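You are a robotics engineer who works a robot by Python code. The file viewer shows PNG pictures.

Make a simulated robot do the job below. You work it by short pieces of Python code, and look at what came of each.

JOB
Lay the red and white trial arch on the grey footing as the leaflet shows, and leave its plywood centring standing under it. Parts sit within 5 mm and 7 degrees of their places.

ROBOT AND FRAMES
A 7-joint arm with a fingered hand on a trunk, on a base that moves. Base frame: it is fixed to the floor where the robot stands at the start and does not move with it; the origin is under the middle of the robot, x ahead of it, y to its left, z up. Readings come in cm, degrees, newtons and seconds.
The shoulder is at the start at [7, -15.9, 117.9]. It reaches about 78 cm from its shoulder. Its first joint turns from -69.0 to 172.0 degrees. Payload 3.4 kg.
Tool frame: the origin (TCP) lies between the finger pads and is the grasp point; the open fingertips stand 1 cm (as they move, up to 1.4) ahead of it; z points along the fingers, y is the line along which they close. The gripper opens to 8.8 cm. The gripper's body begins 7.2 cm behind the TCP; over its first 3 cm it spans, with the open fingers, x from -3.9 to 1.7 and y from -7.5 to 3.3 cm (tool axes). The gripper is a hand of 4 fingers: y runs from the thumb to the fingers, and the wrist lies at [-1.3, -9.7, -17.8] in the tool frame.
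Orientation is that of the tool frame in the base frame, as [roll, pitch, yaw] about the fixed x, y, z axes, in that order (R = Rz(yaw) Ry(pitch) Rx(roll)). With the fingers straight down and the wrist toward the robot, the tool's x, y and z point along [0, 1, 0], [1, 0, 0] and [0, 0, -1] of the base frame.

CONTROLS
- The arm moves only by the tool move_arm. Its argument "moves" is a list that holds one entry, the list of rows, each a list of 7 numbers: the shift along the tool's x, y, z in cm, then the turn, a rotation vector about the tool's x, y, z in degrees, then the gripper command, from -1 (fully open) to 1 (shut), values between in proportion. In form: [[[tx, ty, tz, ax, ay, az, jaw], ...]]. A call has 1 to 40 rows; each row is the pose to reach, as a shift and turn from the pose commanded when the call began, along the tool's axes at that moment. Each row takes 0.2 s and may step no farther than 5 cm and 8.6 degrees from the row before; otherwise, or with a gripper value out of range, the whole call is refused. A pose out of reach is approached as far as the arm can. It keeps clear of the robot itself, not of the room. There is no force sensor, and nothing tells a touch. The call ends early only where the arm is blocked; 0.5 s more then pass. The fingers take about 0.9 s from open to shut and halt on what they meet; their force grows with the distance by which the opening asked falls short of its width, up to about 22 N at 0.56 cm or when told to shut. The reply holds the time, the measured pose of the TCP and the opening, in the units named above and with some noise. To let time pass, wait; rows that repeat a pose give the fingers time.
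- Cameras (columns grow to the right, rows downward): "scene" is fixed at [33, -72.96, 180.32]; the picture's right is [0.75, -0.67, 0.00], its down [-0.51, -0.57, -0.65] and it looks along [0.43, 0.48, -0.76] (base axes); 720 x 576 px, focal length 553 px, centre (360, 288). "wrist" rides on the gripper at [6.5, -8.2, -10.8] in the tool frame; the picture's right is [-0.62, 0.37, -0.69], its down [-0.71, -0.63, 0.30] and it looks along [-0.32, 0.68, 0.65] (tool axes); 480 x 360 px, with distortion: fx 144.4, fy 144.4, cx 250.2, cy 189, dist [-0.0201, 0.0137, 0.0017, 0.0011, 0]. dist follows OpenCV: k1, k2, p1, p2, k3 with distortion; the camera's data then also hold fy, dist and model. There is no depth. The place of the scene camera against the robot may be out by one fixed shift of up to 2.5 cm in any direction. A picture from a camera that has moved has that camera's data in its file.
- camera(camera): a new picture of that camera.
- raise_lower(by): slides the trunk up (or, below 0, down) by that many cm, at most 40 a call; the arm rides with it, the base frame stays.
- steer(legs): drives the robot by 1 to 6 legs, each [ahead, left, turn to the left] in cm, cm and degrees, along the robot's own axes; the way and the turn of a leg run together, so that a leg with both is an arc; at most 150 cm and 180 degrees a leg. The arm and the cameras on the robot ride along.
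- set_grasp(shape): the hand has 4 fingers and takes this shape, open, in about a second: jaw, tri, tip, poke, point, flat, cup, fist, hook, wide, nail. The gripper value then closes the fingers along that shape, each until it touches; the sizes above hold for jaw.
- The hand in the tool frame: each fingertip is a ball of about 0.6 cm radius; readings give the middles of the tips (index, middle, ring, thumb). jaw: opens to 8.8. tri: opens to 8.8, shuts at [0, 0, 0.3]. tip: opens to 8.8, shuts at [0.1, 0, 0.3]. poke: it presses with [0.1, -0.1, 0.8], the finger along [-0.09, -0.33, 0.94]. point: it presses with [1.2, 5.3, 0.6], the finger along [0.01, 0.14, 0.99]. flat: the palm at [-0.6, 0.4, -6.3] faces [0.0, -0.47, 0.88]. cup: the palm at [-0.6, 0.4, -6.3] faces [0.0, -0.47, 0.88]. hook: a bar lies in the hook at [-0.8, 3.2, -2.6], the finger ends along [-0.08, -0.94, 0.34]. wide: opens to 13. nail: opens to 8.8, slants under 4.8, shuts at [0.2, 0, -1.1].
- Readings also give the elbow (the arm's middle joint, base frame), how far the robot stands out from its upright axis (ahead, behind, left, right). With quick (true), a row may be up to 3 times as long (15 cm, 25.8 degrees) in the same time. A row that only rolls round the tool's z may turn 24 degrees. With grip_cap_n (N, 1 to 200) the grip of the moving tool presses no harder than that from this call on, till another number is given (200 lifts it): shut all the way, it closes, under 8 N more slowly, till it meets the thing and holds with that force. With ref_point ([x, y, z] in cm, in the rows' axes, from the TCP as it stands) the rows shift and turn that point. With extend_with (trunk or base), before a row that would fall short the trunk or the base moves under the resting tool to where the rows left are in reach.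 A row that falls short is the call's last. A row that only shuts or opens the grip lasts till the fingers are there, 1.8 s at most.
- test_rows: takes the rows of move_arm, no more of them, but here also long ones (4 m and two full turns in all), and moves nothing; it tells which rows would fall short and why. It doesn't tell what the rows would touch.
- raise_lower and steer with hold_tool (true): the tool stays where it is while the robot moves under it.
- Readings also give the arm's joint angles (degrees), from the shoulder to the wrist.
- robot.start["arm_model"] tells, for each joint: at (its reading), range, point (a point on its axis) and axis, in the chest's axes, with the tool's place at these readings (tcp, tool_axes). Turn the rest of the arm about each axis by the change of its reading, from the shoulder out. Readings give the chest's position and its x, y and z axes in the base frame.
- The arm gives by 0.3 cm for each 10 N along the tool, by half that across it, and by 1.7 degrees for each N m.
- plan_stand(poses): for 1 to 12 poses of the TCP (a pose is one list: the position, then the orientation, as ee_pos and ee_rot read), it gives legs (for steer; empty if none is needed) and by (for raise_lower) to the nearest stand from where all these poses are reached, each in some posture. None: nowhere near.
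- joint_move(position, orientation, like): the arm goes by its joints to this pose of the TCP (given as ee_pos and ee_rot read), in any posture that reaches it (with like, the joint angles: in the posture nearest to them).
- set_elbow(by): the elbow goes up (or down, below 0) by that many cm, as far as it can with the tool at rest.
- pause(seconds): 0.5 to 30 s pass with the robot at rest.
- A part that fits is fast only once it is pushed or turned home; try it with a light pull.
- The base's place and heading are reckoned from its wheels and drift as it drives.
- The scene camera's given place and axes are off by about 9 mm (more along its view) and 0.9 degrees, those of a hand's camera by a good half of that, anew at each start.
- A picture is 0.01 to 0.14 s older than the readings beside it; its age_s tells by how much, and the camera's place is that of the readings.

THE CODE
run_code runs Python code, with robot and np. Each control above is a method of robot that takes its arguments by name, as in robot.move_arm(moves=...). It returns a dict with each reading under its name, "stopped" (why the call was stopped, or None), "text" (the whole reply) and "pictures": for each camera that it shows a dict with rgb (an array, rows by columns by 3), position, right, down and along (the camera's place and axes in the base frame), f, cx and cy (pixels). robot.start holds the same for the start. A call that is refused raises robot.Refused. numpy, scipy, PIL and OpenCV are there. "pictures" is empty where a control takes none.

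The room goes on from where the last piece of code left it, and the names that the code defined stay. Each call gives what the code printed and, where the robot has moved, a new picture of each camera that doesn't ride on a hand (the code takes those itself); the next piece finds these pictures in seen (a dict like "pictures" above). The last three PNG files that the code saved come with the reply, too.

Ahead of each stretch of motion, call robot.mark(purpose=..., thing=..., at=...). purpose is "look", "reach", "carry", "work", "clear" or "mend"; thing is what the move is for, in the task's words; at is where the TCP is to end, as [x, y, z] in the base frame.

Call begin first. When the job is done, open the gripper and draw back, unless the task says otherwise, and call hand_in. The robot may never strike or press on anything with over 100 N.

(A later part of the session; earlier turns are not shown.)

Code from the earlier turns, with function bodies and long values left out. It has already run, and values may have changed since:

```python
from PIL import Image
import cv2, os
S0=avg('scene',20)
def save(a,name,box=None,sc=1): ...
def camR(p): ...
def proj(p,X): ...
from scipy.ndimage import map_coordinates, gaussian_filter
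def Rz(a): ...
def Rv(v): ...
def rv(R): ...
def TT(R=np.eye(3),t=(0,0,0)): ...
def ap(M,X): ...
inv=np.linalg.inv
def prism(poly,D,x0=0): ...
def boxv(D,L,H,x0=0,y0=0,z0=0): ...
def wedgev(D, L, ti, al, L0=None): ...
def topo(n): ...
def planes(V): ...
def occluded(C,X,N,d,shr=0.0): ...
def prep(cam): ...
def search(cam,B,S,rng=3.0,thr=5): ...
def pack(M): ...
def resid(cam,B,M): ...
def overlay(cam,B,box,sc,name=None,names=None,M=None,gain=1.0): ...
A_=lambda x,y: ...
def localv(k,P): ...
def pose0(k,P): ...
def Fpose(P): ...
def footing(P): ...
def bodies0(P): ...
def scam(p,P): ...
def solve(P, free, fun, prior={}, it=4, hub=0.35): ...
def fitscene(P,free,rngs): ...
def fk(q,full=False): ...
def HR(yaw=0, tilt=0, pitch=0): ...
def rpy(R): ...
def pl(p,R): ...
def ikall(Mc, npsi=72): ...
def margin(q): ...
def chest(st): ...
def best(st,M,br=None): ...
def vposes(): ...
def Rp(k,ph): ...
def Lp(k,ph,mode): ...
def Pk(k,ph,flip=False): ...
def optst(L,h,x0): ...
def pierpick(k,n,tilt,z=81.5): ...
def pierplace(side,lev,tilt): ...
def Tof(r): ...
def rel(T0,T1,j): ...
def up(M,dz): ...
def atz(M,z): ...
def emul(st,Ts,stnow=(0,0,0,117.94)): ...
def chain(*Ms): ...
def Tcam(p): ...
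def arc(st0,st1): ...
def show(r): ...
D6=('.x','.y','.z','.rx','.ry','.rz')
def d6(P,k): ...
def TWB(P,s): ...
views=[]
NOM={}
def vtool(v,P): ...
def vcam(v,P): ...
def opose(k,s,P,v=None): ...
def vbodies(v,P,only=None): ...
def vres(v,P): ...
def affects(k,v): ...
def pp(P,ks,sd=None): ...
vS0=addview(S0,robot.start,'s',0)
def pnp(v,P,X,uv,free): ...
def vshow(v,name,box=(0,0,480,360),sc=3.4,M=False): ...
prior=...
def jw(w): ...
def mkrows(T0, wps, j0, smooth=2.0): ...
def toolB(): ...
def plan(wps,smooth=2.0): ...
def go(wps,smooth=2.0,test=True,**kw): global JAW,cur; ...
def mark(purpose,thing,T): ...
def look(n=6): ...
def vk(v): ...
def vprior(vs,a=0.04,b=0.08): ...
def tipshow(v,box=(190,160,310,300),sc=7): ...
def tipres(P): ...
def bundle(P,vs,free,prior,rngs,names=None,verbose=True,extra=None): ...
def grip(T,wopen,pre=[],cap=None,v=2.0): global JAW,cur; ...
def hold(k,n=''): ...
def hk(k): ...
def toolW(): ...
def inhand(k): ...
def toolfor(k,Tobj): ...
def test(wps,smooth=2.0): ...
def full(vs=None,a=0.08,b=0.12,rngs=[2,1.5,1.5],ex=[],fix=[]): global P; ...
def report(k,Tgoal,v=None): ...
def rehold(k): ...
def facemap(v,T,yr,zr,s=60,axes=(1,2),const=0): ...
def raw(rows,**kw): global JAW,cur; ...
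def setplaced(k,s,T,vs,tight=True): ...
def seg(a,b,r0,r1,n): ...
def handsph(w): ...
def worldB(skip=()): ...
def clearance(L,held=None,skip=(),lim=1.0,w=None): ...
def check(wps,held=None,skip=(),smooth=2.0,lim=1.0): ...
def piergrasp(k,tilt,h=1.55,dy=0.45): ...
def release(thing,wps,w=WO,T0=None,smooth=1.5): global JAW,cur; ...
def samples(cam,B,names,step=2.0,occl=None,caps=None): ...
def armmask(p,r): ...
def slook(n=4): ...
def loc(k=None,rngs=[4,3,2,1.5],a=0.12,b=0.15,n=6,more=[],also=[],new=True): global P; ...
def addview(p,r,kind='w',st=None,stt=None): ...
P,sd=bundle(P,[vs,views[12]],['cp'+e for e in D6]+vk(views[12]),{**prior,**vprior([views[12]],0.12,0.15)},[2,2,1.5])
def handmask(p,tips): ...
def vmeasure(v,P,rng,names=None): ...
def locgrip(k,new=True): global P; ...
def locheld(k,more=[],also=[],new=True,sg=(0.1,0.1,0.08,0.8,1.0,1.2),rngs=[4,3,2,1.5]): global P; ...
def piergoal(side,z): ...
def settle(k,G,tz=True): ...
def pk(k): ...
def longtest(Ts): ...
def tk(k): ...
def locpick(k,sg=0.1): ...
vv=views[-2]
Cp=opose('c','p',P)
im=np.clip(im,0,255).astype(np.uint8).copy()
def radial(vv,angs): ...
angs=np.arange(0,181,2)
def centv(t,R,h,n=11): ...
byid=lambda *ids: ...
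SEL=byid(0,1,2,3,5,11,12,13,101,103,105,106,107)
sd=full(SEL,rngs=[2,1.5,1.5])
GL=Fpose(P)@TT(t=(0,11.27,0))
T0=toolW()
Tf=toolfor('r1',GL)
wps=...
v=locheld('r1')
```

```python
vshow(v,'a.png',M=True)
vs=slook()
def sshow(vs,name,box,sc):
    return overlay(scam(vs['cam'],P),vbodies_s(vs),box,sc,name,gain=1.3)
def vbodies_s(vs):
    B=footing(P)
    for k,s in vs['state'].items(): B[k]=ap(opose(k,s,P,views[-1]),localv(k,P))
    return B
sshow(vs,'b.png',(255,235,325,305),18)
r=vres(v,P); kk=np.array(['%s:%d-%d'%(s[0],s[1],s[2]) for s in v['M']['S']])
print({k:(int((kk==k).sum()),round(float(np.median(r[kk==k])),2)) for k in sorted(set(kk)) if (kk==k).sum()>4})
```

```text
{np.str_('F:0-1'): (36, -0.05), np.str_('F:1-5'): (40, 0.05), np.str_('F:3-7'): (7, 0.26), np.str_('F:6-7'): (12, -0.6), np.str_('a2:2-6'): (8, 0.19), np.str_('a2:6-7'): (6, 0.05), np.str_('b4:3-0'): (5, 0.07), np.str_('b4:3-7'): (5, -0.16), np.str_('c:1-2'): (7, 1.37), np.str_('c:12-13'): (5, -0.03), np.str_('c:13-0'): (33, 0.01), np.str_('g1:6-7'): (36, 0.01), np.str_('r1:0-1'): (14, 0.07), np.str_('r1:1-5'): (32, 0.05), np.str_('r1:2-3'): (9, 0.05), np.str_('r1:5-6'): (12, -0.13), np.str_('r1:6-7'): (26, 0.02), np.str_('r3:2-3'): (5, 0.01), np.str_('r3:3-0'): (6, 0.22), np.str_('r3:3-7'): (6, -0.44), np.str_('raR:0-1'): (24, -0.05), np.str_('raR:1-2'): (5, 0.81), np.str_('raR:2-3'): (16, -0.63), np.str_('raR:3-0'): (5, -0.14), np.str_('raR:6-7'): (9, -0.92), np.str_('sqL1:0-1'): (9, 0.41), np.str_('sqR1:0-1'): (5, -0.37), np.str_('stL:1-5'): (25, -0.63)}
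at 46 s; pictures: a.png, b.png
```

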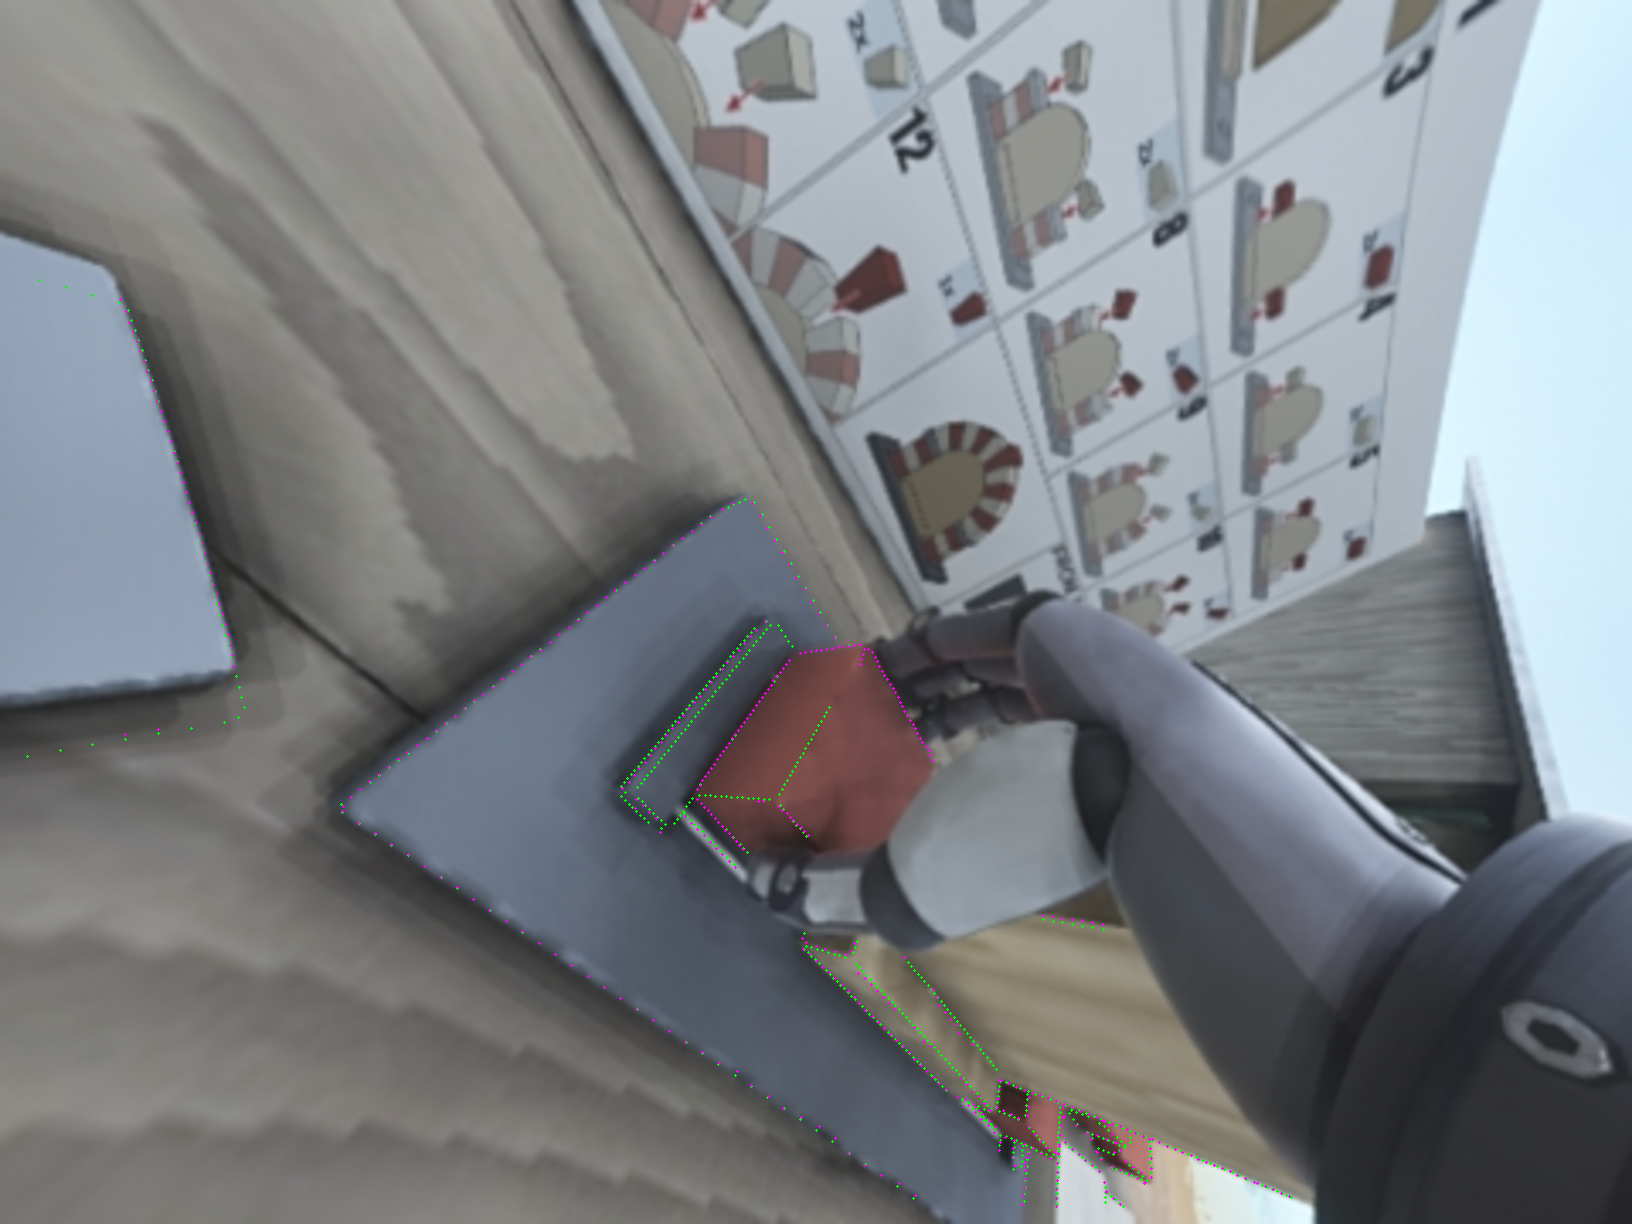

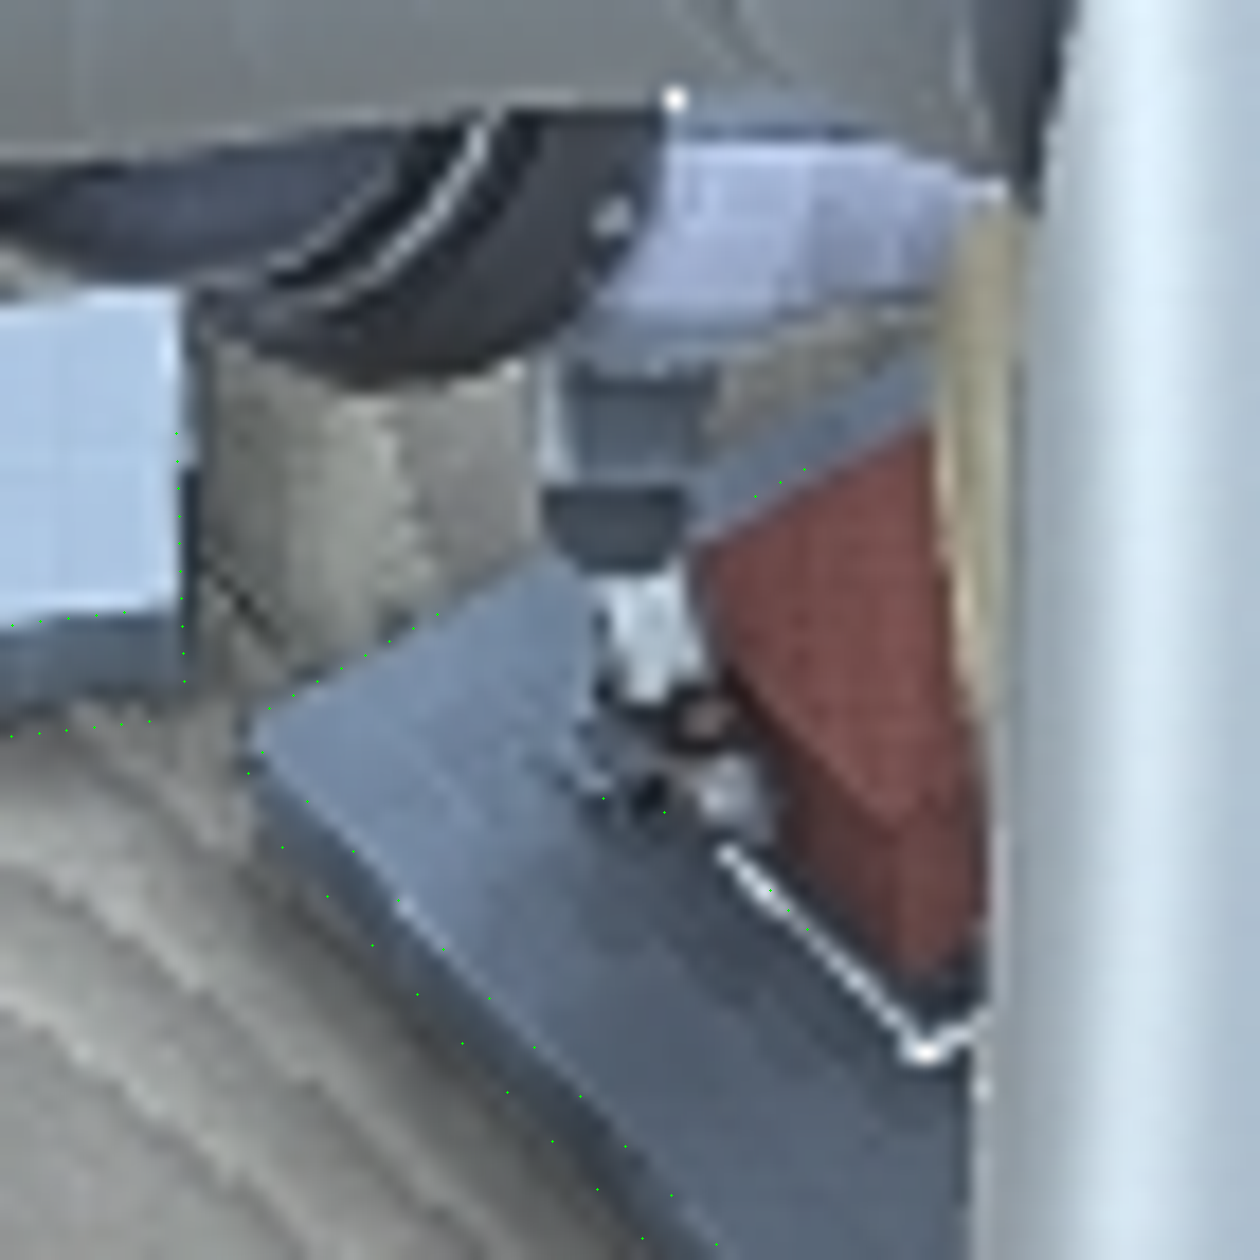

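```python
def samples(cam,B,names,step=2.0,occl=None,caps=None):
    C=cam['position']; PL={k:planes(V) for k,V in B.items() if len(V)>=6}; out=[]; h,w=cam['rgb'].shape[:2]; al=camR(cam)[:,2]
    for k in names:
        V=B[k]
        if len(V)==2: E=[(0,1,2)]
        else:
            N,d=PL[k]; cen=V.mean(0); fr=(N@C-d)/np.linalg.norm(C-cen); E=[]; grey=k=='F' or k[:2]=='st' or k[0]=='g'
            for i,j,f,g in topo(len(V)//2):
                if max(fr[f],fr[g])<=0.0: continue
                both=min(fr[f],fr[g])>0
                if both and (N[f]@N[g]>0.8): continue
                if grey:
                    if 0 in(f,g) and (k[0]!='g' or max(fr[f],fr[g])<0.35): continue
                    if 2 not in(f,g) and max(fr[f],fr[g])<0.25: continue
                elif both and min(fr[f],fr[g])<0.10: continue
                E.append((i,j,1 if both else 0))
        for i,j,kind in E:
            ss=np.linspace(0,1,40 if len(V)<20 else 8); X=V[i]*(1-ss[:,None])+V[j]*ss[:,None]; D=X-C
            ok=(D@al)>0.35*np.linalg.norm(D,axis=1)
            if ok.sum()<2: continue
            ss=ss[ok]; uv=proj(cam,X[ok]); cl=np.r_[0,np.cumsum(np.linalg.norm(np.diff(uv,axis=0),axis=1))]; l=cl[-1]
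            mg=2.0 if len(V)<20 else 0.5
            if l<2*mg+0.5: continue
            m=int(min(40,max(1,(l-2*mg)/step+1)))
            out+=[(k,i,j,s,kind) for s in np.interp(np.linspace(mg,l-mg,m) if m>1 else [l/2],cl,ss)]
    if not out: return []
    X=np.array([B[k][i]*(1-s)+B[k][j]*s for k,i,j,s,_ in out]); kk=np.array([o[0] for o in out])
    uv=proj(cam,X); ok=(uv[:,0]>5)&(uv[:,0]<w-5)&(uv[:,1]>5)&(uv[:,1]<h-5)
    for k,(N,d) in PL.items(): ok&=~(occluded(C,X,N,d,0.0)&(kk!=k))
    if 'mask' in cam:
        u=np.clip(uv.astype(int),0,[w-1,h-1]); ok&=~cam['mask'][u[:,1],u[:,0]]
    return [o for o,q in zip(out,ok) if q]
SKIP={'g1'}
for k in vk(v): P[k]=0.0
v=locheld('r1',new=False); report('r1',GL)
SKIP=set()
Q=dict(P); Q['g.H']=1.7; Q['g1.x']+=0.3; Q['g1.y']+=0.5
Q,sd=bundle(Q,[v,vS0],tk('g1')+['g.D','g.L','g.H'],{},[12,8,5,3,2],names=['g1']); pp(Q,tk('g1')+['g.D','g.L','g.H'],sd); pp(P,tk('g1')+['g.D','g.L','g.H'])
overlay(vcam(v,Q),vbodies(v,Q),(0,0,480,360),3.4,'a.png',M=v['M']); overlay(scam(S0,Q),vbodies(vS0,Q),(230,240,280,285),20,'b.png');
```

```text
mad [('v108', 448, 0.18)]
v108.x=0.01(0.01) v108.y=0.13(0.02) v108.z=0.11(0.05) v108.rx=-0.01(0.11) v108.ry=-0.00(0.08) v108.rz=0.08(0.05) r1h2.x=-0.05(0.05) r1h2.y=0.01(0.04) r1h2.z=-0.01(0.05) r1h2.rx=0.04(0.67) r1h2.ry=-0.14(0.62) r1h2.rz=0.08(0.63)
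r1 from goal [0.1  0.19 1.21] [-0.1  -0.17 -0.18]
mad [('v108', 49, 0.06), ('v0', 49, 0.14)]
g1.x=72.97(0.04) g1.y=13.70(0.05) g1.a=-33.67(0.16) g.D=6.05(0.09) g.L=5.89(0.06) g.H=1.70(0.11)
g1.x=72.66 g1.y=13.39 g1.a=-34.10 g.D=5.70 g.L=5.94 g.H=2.16
at 46 s; pictures: a.png, b.png
```

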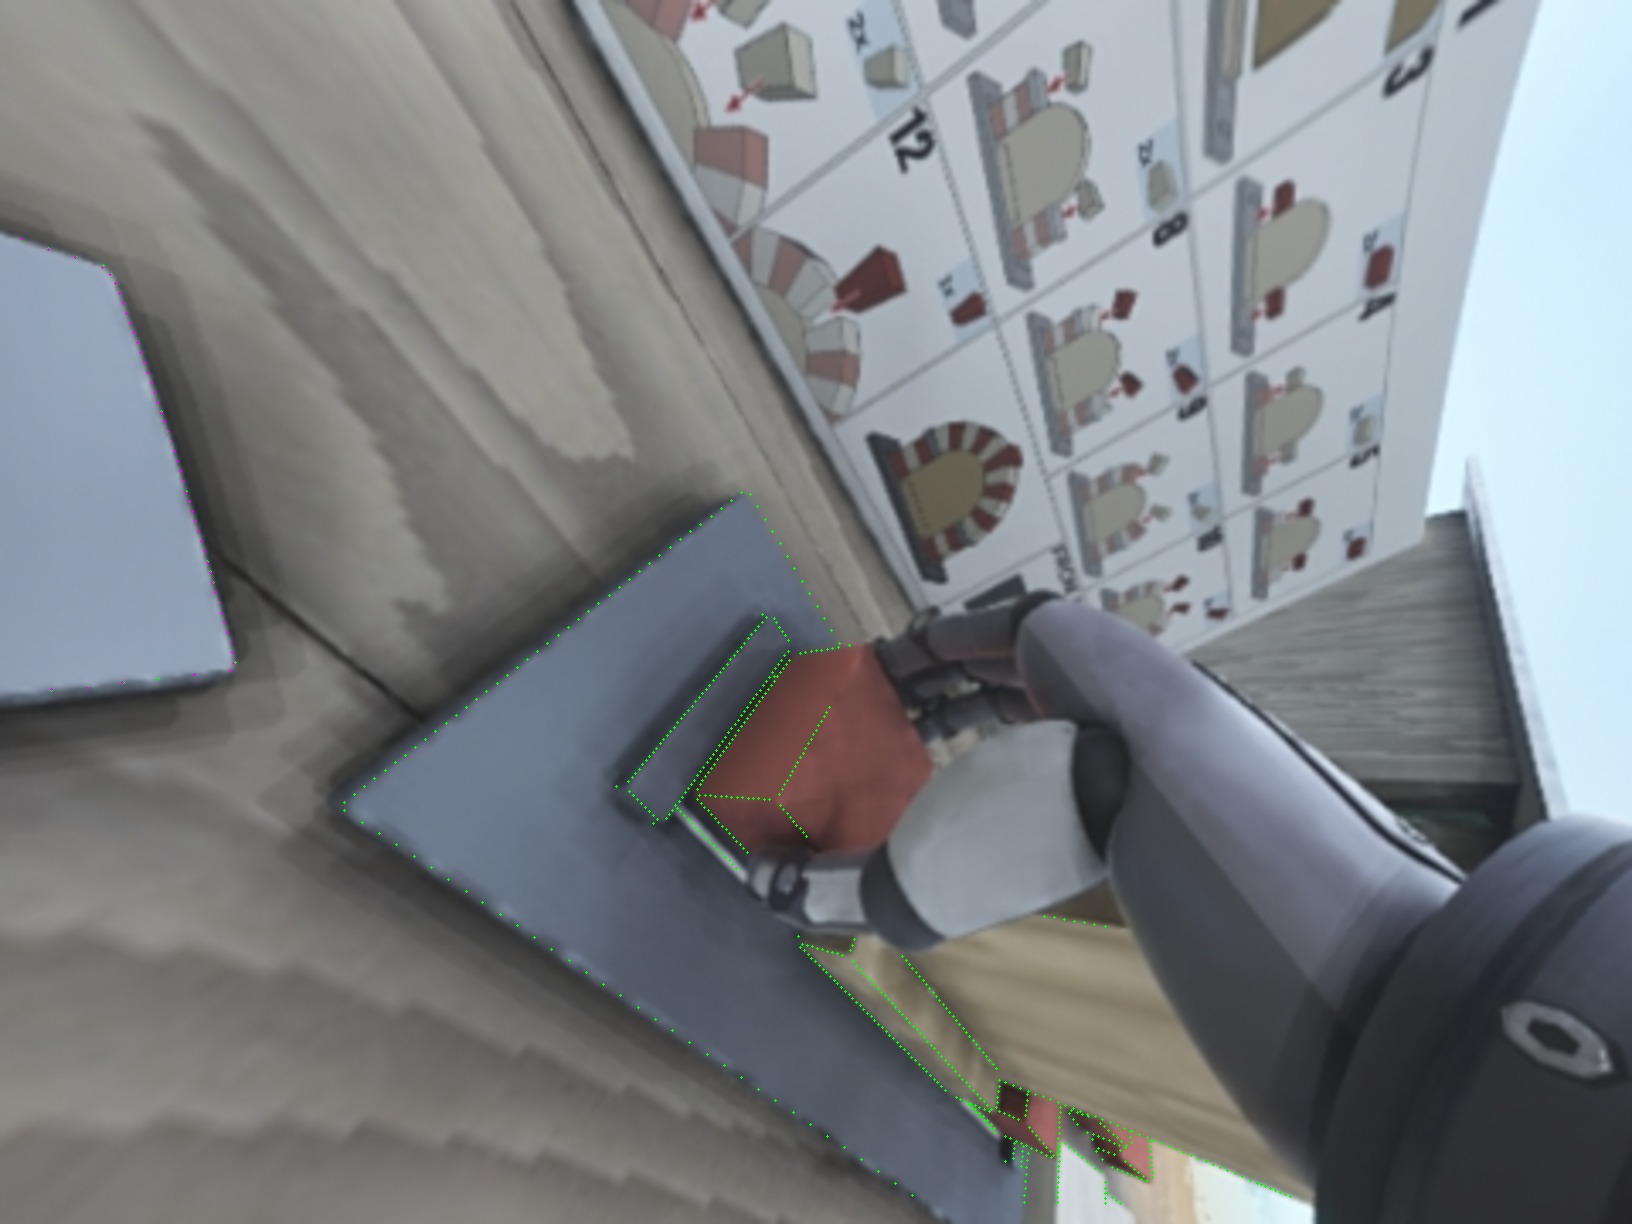

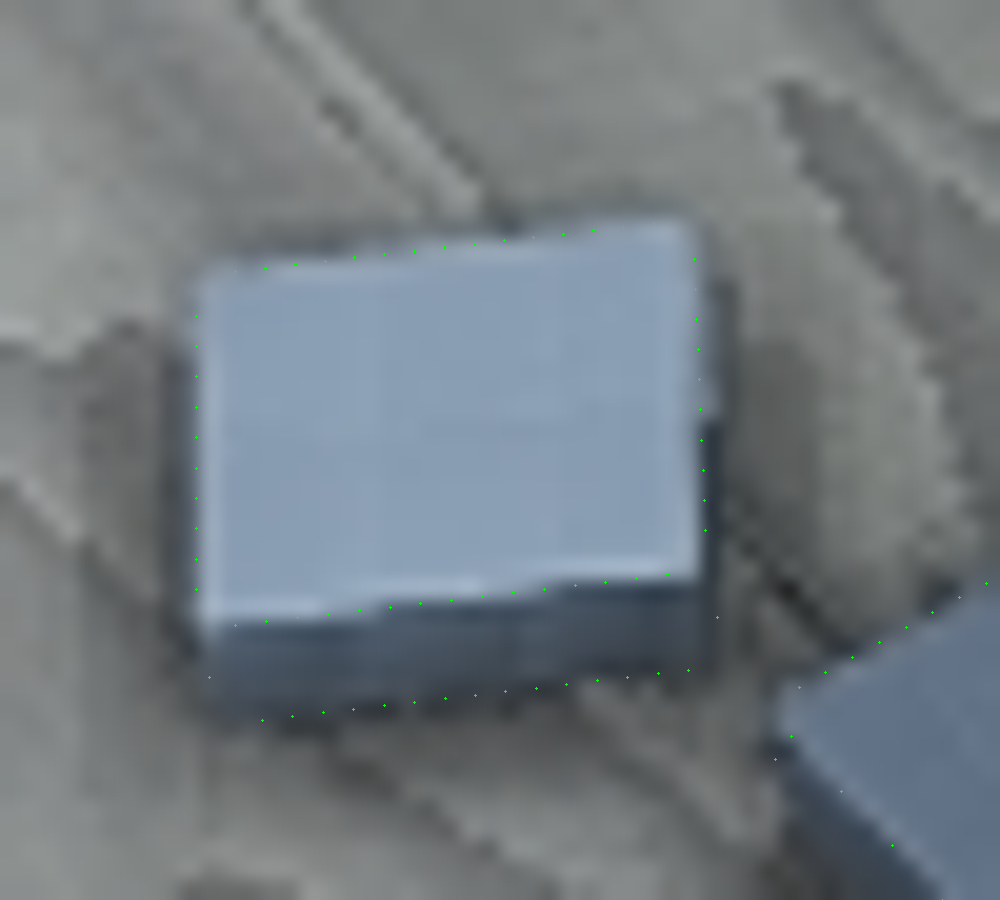

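```python
P.update({k:Q[k] for k in tk('g1')+['g.D','g.L','g.H']})
P['sink']=0.16
for k in('p.H','v.t','g.H'): P[k]+=0.16
def pose0(k,P): return TT(Rz(P[k+'.a']),(P[k+'.x'],P[k+'.y'],P['zt']-P['sink']))
def vbodies(v,P,only=None):
    B=footing(P)
    for k,s in v['state'].items():
        if only is None or k in only:
            V=localv(k,P)
            if s in('t','h'): n=len(V)//2; V[[0,1,n,n+1],2]+=P['sink']
            B[k]=ap(opose(k,s,P,v),V)
    return B
for k in('r3h','r3h2','r3h3','r1h','r1h2'): NOM[k]=NOM[k]@TT(t=(0,0,-0.16))
for e,s in zip(D6,[0.2,0.2,0.2,1,1,2]): prior['r1h2'+e]=(0,s)
prior['sink']=(0.16,0.2)
SEL=byid(0,1,2,3,5,11,12,13,101,103,105,106,107,108)
sd=full(SEL,rngs=[2,1.5,1.5],ex=['sink']); pp(P,pk('c')+pk('r3')+hk('r1'),sd)
GL=Fpose(P)@TT(t=(0,11.27,0)); report('r1',GL);
```

```text
mad [('v0', 1930, 0.12), ('v1', 480, 0.21), ('v2', 1040, 0.16), ('v3', 355, 0.13), ('v5', 727, 0.15), ('v11', 677, 0.16), ('v12', 734, 0.16), ('v101', 1179, 0.11), ('v13', 248, 0.15), ('v103', 567, 0.17), ('v105', 613, 0.17), ('v106', 760, 0.13), ('v107', 677, 0.14), ('v108', 490, 0.13)]
F.D=13.03(0.03) F.L=37.89(0.07) F.H=1.82(0.03) ra.L=13.98(0.04) ra.w=1.38(0.02) ra.h=2.12(0.02) ra.g=3.14(0.03) st.D=6.94(0.05) st.w=1.40(0.02) st.h=0.73(0.02) st.y=14.16(0.03) sq.D=5.35(0.02) sq.i=8.62(0.02) c.t=2.97(0.02) c.R=8.42(0.02) c.h=10.85(0.03) p.D=5.46(0.02) p.L=5.46(0.02) p.H=2.97(0.04) g.D=6.02(0.08) g.L=5.94(0.07) g.H=1.78(0.11) v.D=5.49(0.01) v.L=5.48(0.01) v.t=2.38(0.04) v.al=16.43(0.18) k.L=7.21(0.05) s.rx=0.84(0.09) s.ry=0.72(0.09) s.z=-1.66(0.21) o.z=-2.15(0.10) o0.x=0.49(0.23) o0.y=-0.42(0.22) o0.a=0.05(0.23) o1.x=0.89(0.20) o1.y=-1.12(0.16) o1.a=0.28(0.10) w.x=0.13(0.07) w.y=-0.98(0.07) w.z=0.55(0.13) w.rx=-0.69(0.08) w.ry=-0.12(0.06) w.rz=-0.29(0.08) sink=0.16(0.04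)
v1 [-0.    0.   -0.01 -0.03  0.02  0.  ]
v2 [-0.03  0.06  0.03 -0.02 -0.06  0.02]
v3 [-0.01 -0.02 -0.06  0.07 -0.02 -0.03]
v5 [ 0.05 -0.14  0.05  0.07  0.01 -0.  ]
v11 [ 0.02  0.02  0.11 -0.03 -0.    0.06]
v12 [ 0.04  0.01 -0.02 -0.02  0.04  0.01]
v13 [-0.07 -0.05 -0.08  0.01 -0.02 -0.04]
v103 [ 0.06  0.06  0.01  0.02  0.01 -0.07]
v105 [-0.08 -0.01 -0.03 -0.   -0.04  0.08]
v106 [ 0.01 -0.05  0.01 -0.01  0.03  0.  ]
v107 [-0.05  0.01 -0.07 -0.03  0.01 -0.05]
v108 [ 0.03  0.08  0.04 -0.    0.03  0.04]
cp.x=-0.02(0.03) cp.y=-0.01(0.02) cp.z=0.00(0.02) cp.rx=-0.02(0.07) cp.ry=0.20(0.13) cp.rz=0.18(0.10) r3p.x=0.14(0.03) r3p.y=0.00(0.04) r3p.z=0.00(0.03) r3p.rx=0.01(0.15) r3p.ry=-0.00(0.15) r3p.rz=0.00(0.58) r1h2.x=-0.02(0.10) r1h2.y=-0.03(0.09) r1h2.z=0.01(0.10) r1h2.rx=0.14(0.80) r1h2.ry=-0.08(0.64) r1h2.rz=0.38(0.78)
r1 from goal [0.13 0.16 1.13] [ 0.03 -0.08  0.12]
at 46 s; pictures: none, as the robot has not moved
```

```python
v=locheld('r1',new=False)
GL=Fpose(P)@TT(t=(0,11.28,0))
go([(toolfor('r1',GL@TT(t=(0,0,0.95))),1,0.25),(toolfor('r1',GL@TT(t=(0,0,-0.03))),1,0.4)],smooth=1.0)
v=locheld('r1'); report('r1',GL); vshow(v,'a.png',(60,70,360,330),5);
```

```text
mad [('v108', 491, 0.14)]
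v108.x=0.03(0.01) v108.y=0.09(0.01) v108.z=0.05(0.02) v108.rx=-0.00(0.11) v108.ry=0.03(0.06) v108.rz=0.04(0.03) r1h2.x=-0.02(0.05) r1h2.y=-0.03(0.04) r1h2.z=0.01(0.05) r1h2.rx=0.12(0.67) r1h2.ry=-0.08(0.60) r1h2.rz=0.31(0.65)
5 rows; None 47.6 [78.32, 0.78, 86.33] [179.5, 12.1, 87.3] 4.89 [97.2, -8.4, 48.7, 67.6, -97.8, -78.5, 112.9] el [70.26, -20.95, 119.65] [36.77, -32.97, 35.5] [36.85, -33.07, 117.88]
  off [-0.12  0.04 -0.47] [-0.05  0.3  -0.05]
mad [('v110', 494, 0.19)]
v110.x=0.01(0.01) v110.y=-0.01(0.01) v110.z=0.03(0.02) v110.rx=-0.03(0.11) v110.ry=-0.09(0.06) v110.rz=0.04(0.03) r1h3.x=-0.02(0.05) r1h3.y=-0.04(0.05) r1h3.z=0.05(0.05) r1h3.rx=0.34(0.73) r1h3.ry=0.01(0.78) r1h3.rz=0.45(0.69)
r1 from goal [ 0.01 -0.05  0.47] [ 0.54 -0.06  0.47]
at 48 s; pictures: scene, a.png
```

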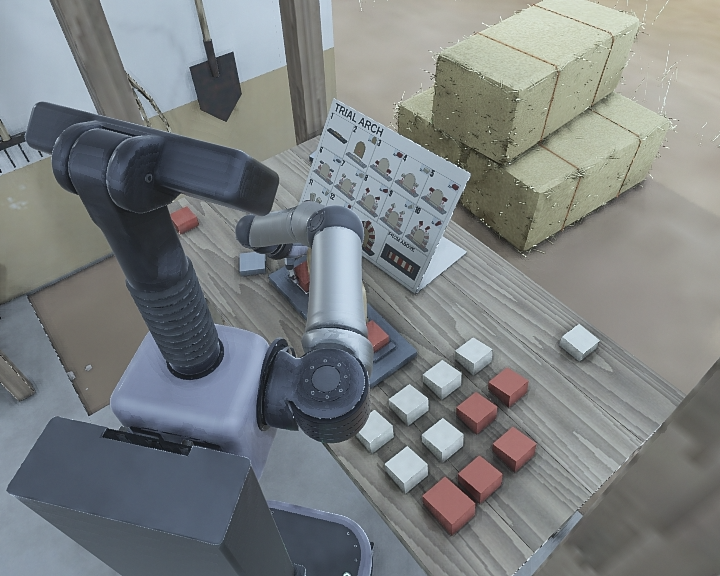

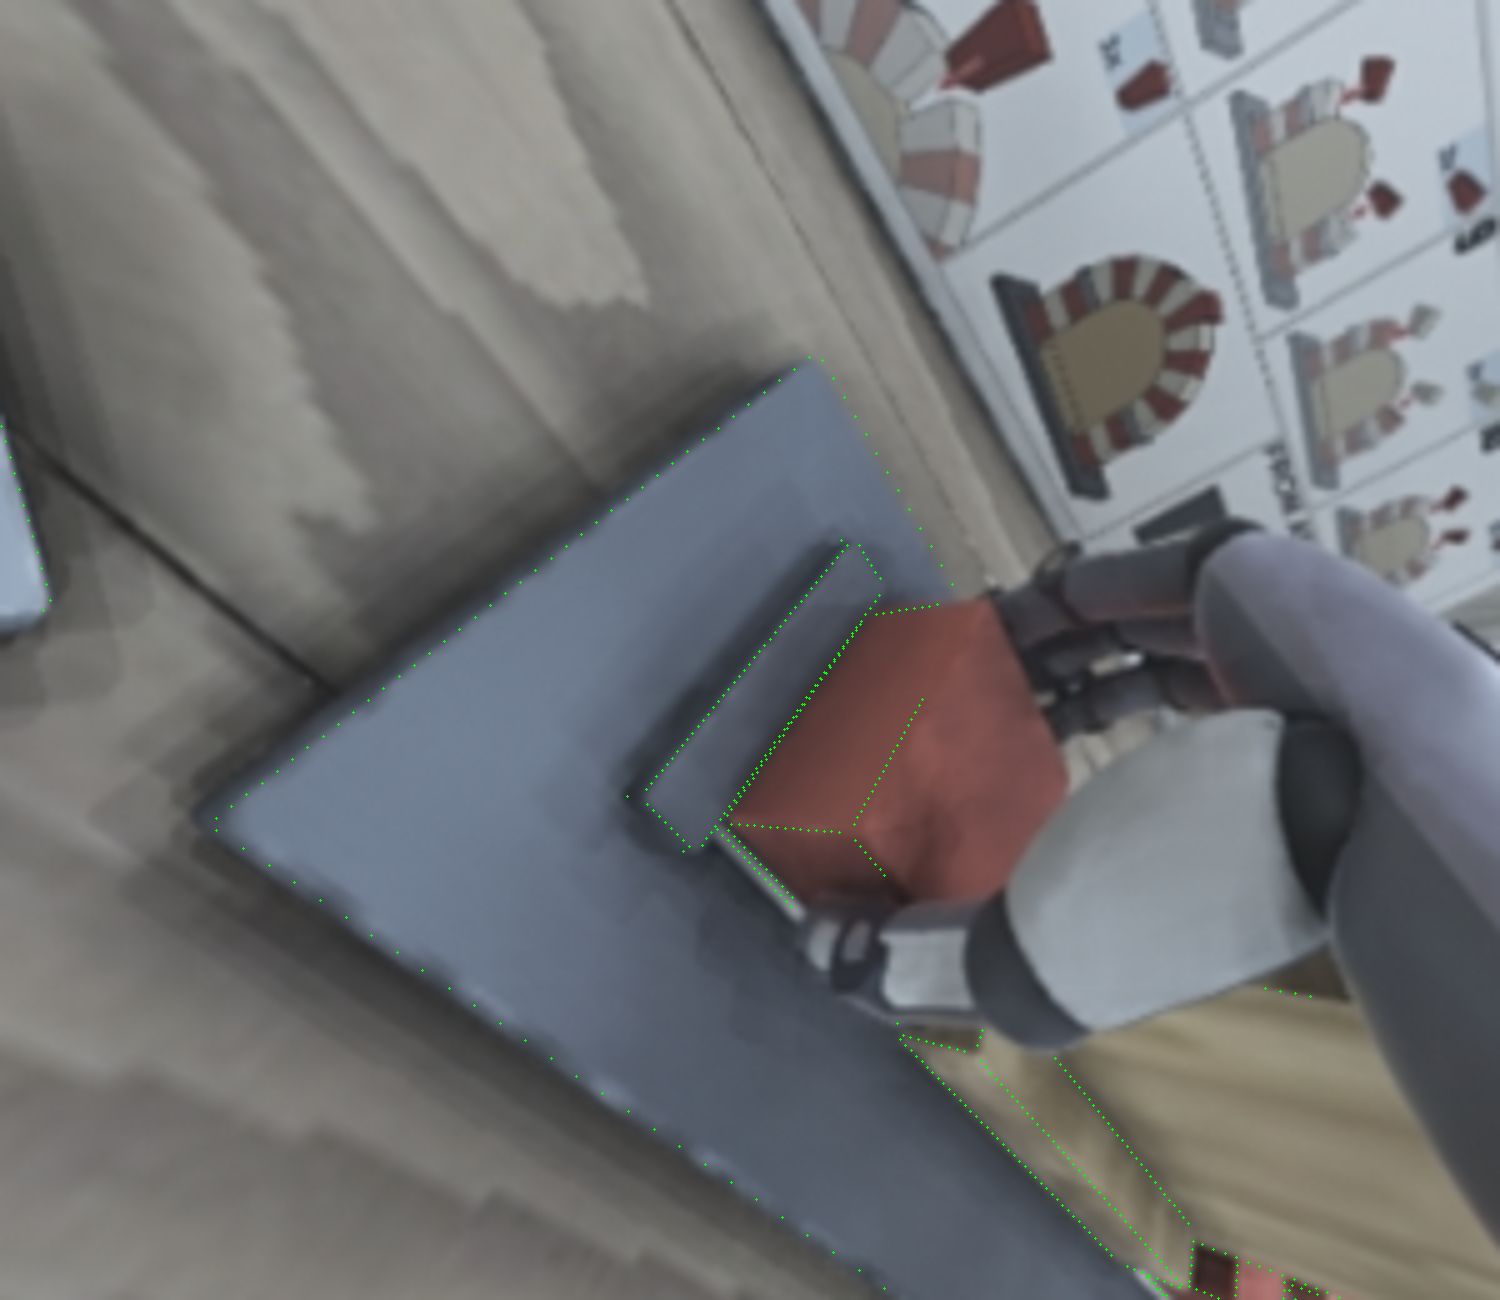

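```python
vs=slook(); vs['cam'].pop('mask')
a=sshow(vs,None,(280,245,325,305),20)
b=overlay(vcam(v,P),{'x':vbodies(v,P)['r1']},(170,165,260,285),10,gain=2.0)
Image.fromarray(np.hstack([a,b])).save('a.png')
```

```text
at 48 s; pictures: a.png
```

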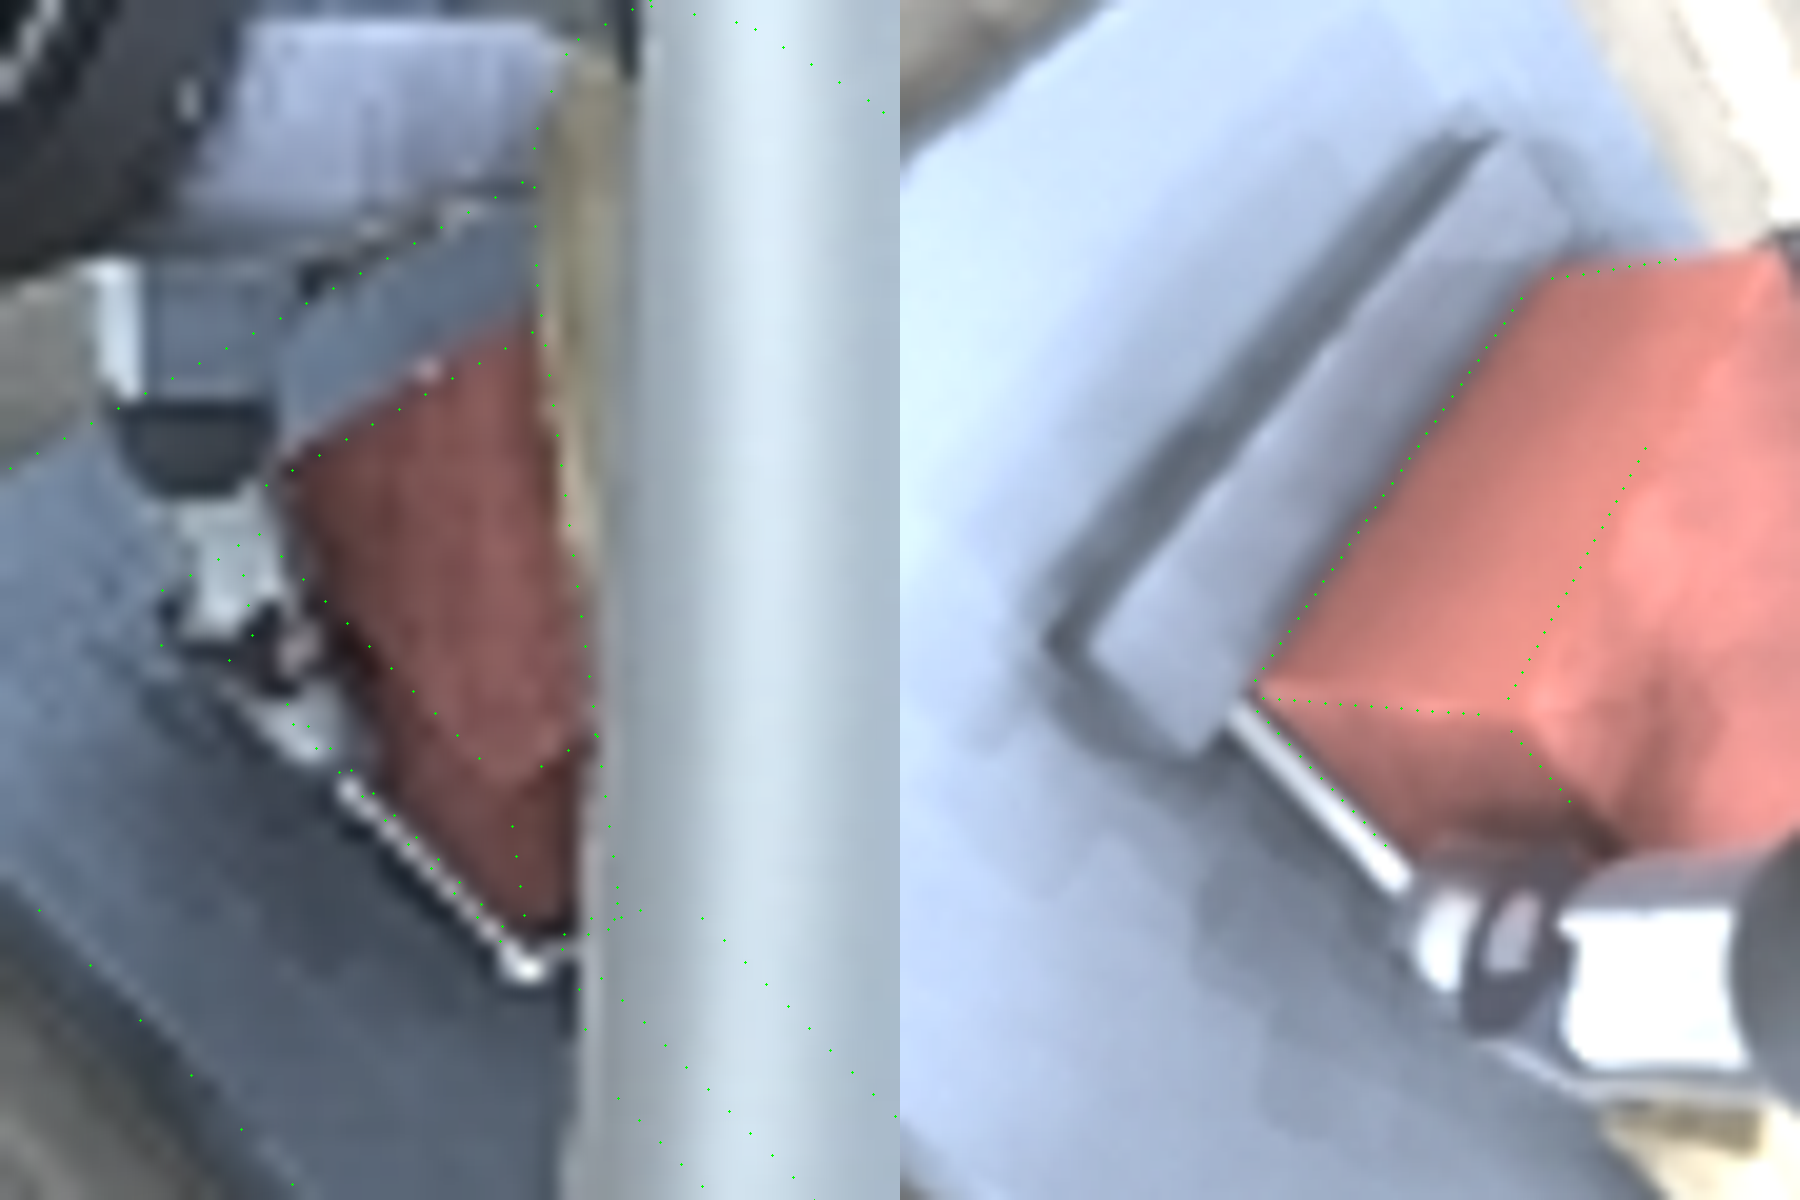

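```python
def rawF(offs,j=1.0):
    R=toolW()[:3,:3].T@Fpose(P)[:3,:3]; raw([list(R@np.array(o,float))+[0,0,0,j] for o in offs])
mark('mend','red pier block',toolfor('r1',GL))
rawF([(0,0,0.5),(0,-0.05,0.85),(0,-0.14,0.85),(0,-0.14,0.7),(0,-0.14,0.35),(0,-0.14,0.05)])
v=locheld('r1'); report('r1',GL)
vs=slook(); vs['cam'].pop('mask')
a=sshow(vs,None,(280,245,325,305),20)
b=overlay(vcam(v,P),{'x':vbodies(v,P)['r1']},(170,165,260,285),10,gain=2.0)
Image.fromarray(np.hstack([a,b])).save('a.png')
```

```text
None 49.2 [78.31, 0.69, 86.08] [179.6, 12.1, 87.3] 4.91 [97.6, -8.5, 48.3, 68.0, -97.4, -78.2, 113.1] el [70.3, -21.18, 119.63] [36.77, -32.97, 35.5] [36.85, -33.05, 117.88]
mad [('v112', 488, 0.19)]
v112.x=-0.07(0.01) v112.y=0.08(0.01) v112.z=0.05(0.02) v112.rx=-0.04(0.11) v112.ry=-0.04(0.06) v112.rz=0.05(0.03) r1h4.x=0.00(0.05) r1h4.y=0.06(0.05) r1h4.z=0.01(0.05) r1h4.rx=0.18(0.74) r1h4.ry=0.04(0.78) r1h4.rz=-0.54(0.76)
r1 from goal [-0.02 -0.05  0.5 ] [ 0.69  0.09 -0.08]
at 49 s; pictures: scene, a.png
```

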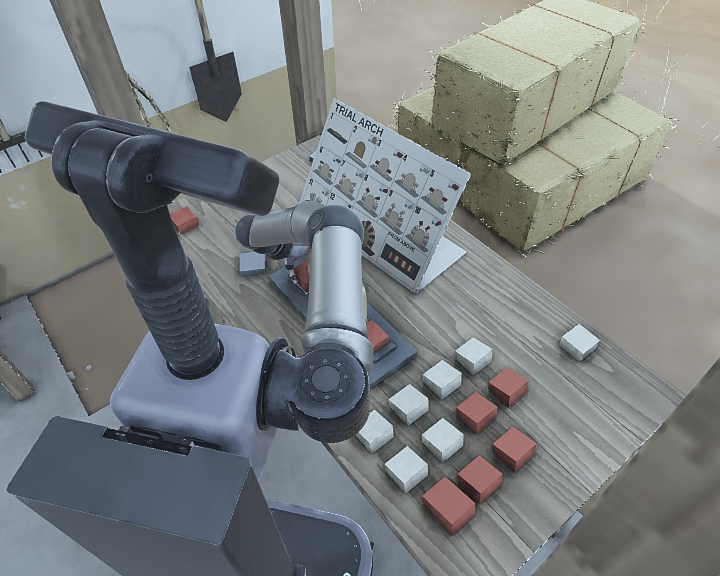

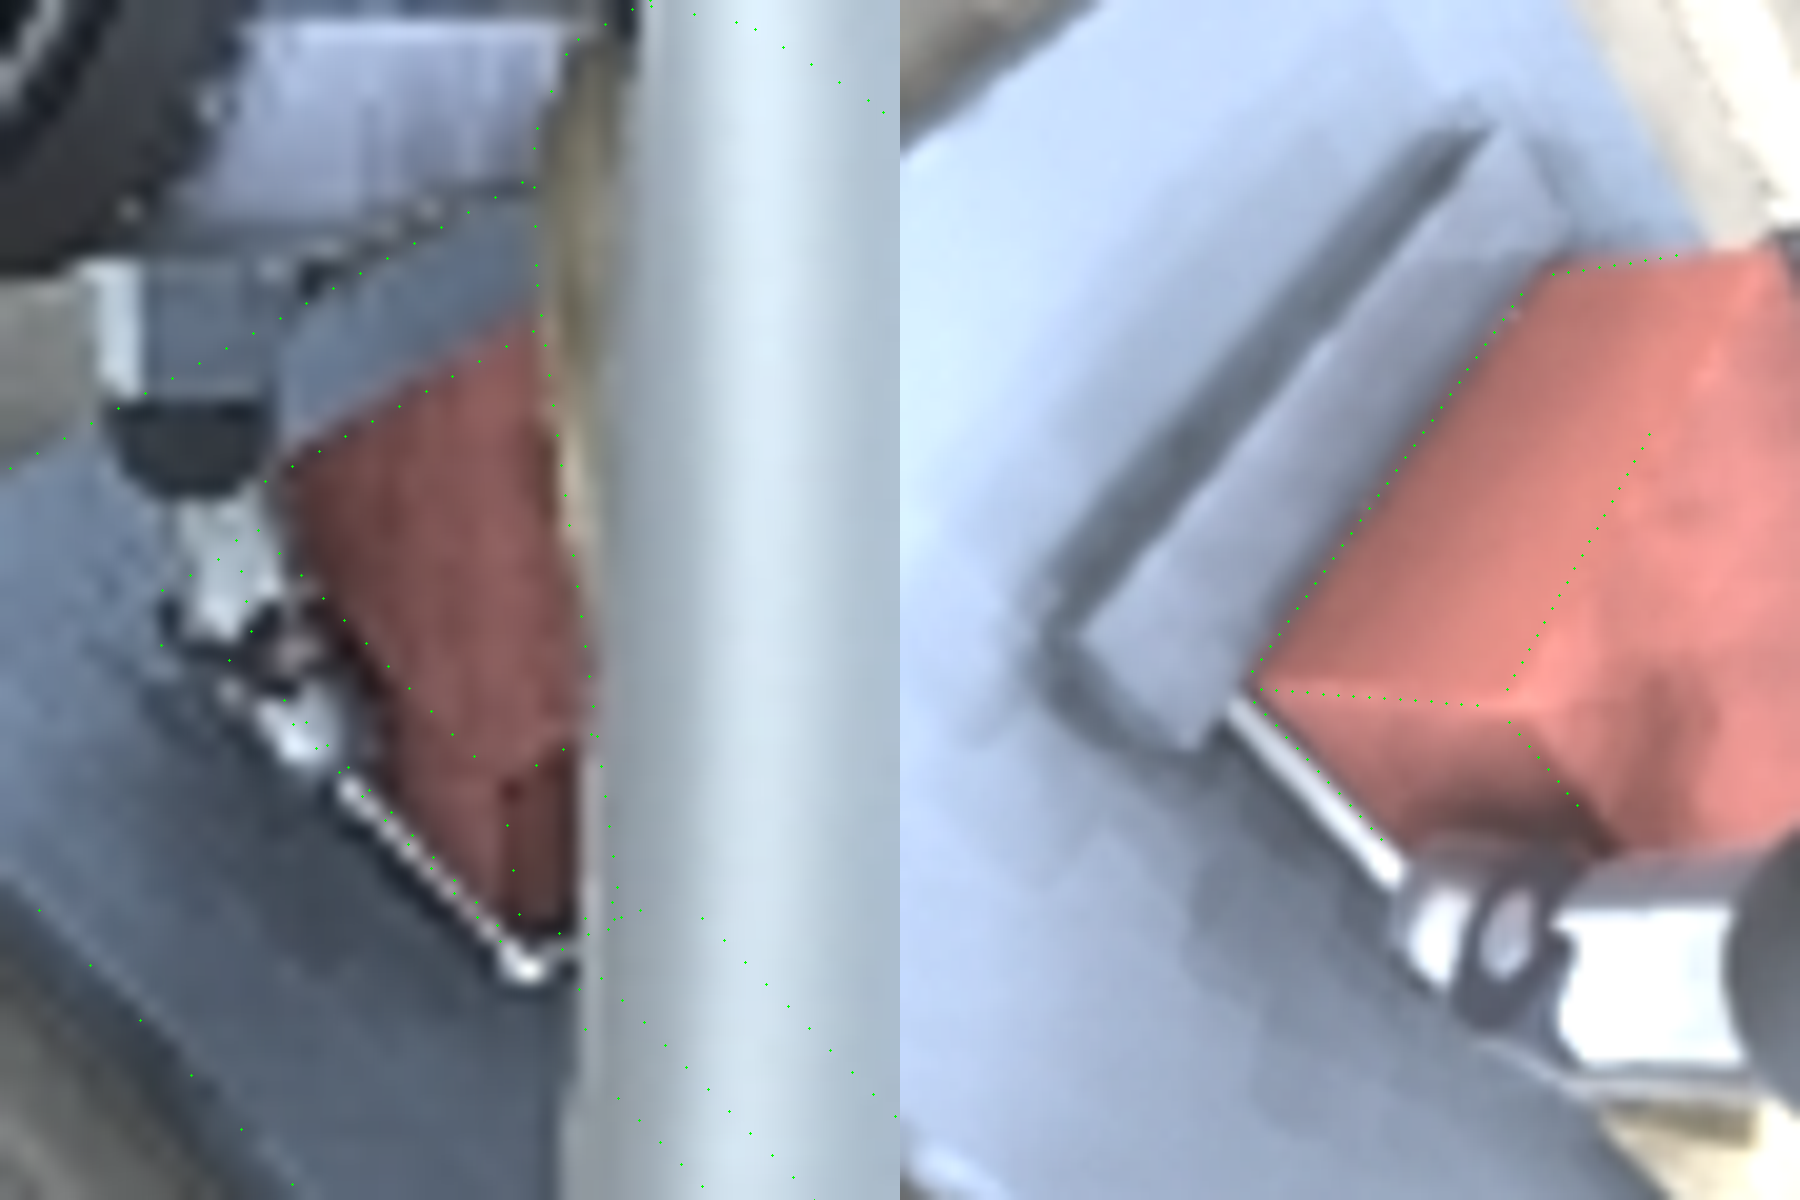

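```python
F=Fpose(P)
ims=[]
for i in(0,2,5,11,12,106):
    x=byid(i)[0]; im=facemap(x,F,(17,6),(4.5,-4.5),50,(1,0),0.0); im=np.clip(im*1.5,0,255).astype(np.uint8).copy()
    for y in(8.5,14,15.4): cv2.line(im,(int((17-y)*50),0),(int((17-y)*50),40),(255,0,0),1)
    ims.append(im)
    pr=facemap(x,F,(16,13),(1.5,-1.5),10,(1,0),0.0).mean((0,2)); print(i,pr.round())
print(np.arange(16,13,-0.1))
Image.fromarray(np.vstack([np.hstack(ims[:3]),np.hstack(ims[3:])])).save('a.png')
for i in(0,2,5,11,12,106,110): print(i,ap(inv(F),vcam(byid(i)[0],P)['position']))
x=byid(2)[0]; print(facemap(x,F,(-16,-13),(1.5,-1.5),10,(1,0),0.6).mean((0,2)).round(),facemap(x,F,(-10,-7),(1.5,-1.5),10,(1,0),0).mean((0,2)).round())
```

```text
0 [122. 124. 123. 121. 120. 120. 120. 121. 122. 124. 124. 119. 106.  89.  71.  57.  49.  49.  64.  96. 133. 155. 149. 124.  98.  84.  83.  88.  93.  96.]
2 [ 39.  42.  45.  47.  49.  50.  50.  49.  48.  46.  45.  43.  42.  41.  41.  44.  49.  57.  68.  81.  93. 103. 108. 109. 106. 104. 102. 102. 105. 110.]
5 [ 69.  67.  84. 108. 121. 122. 122. 122. 122. 122. 123. 123. 123. 122. 123. 122. 116.  95.  69.  69. 101. 133. 139. 118.  94.  86.  91.  96.  99. 102.]
11 [ 68.  79. 106. 122. 124. 123. 123. 124. 124. 125. 125. 125. 124. 124. 124. 121. 109.  84.  62.  71. 111. 141. 138. 113.  92.  90.  93.  96.  98. 101.]
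12 [ 68.  71.  89. 111. 121. 124. 124. 124. 124. 124. 124. 124. 124. 124. 124. 123. 115.  96.  74.  73.  98. 126. 132. 115.  96.  87.  89.  93.  96.  99.]
106 [125. 125. 125. 125. 125. 124. 122. 115. 104.  92.  80.  73.  70.  69.  68.  65.  61.  64.  87. 125. 161. 175. 162. 135. 108.  94.  93.  98. 103. 107.]
[16.  15.9 15.8 15.7 15.6 15.5 15.4 15.3 15.2 15.1 15.  14.9 14.8 14.7 14.6 14.5 14.4 14.3 14.2 14.1 14.  13.9 13.8 13.7 13.6 13.5 13.4 13.3 13.2 13.1]
0 [-41.7  -63.47  96.84]
2 [ -0.69 -40.32  36.42]
5 [-7.17  7.91 30.33]
11 [-7.14  7.   25.75]
12 [-7.14  6.97 32.84]
106 [-22.36  -1.68  12.52]
110 [-7.29 20.7  11.2 ]
[ 62.  60.  62.  69.  82.  99. 116. 129. 136. 139. 139. 139. 138. 138. 138. 139. 139. 138. 135. 127. 116. 106. 101. 102. 108. 114. 118. 121. 122. 124.] [134. 134. 133. 132. 131. 130. 128. 126. 125. 128. 137. 155. 177. 196. 203. 194. 175. 152. 133. 122. 117. 117. 117. 117. 116. 115. 113. 110. 108. 105.]
at 49 s; pictures: a.png
```

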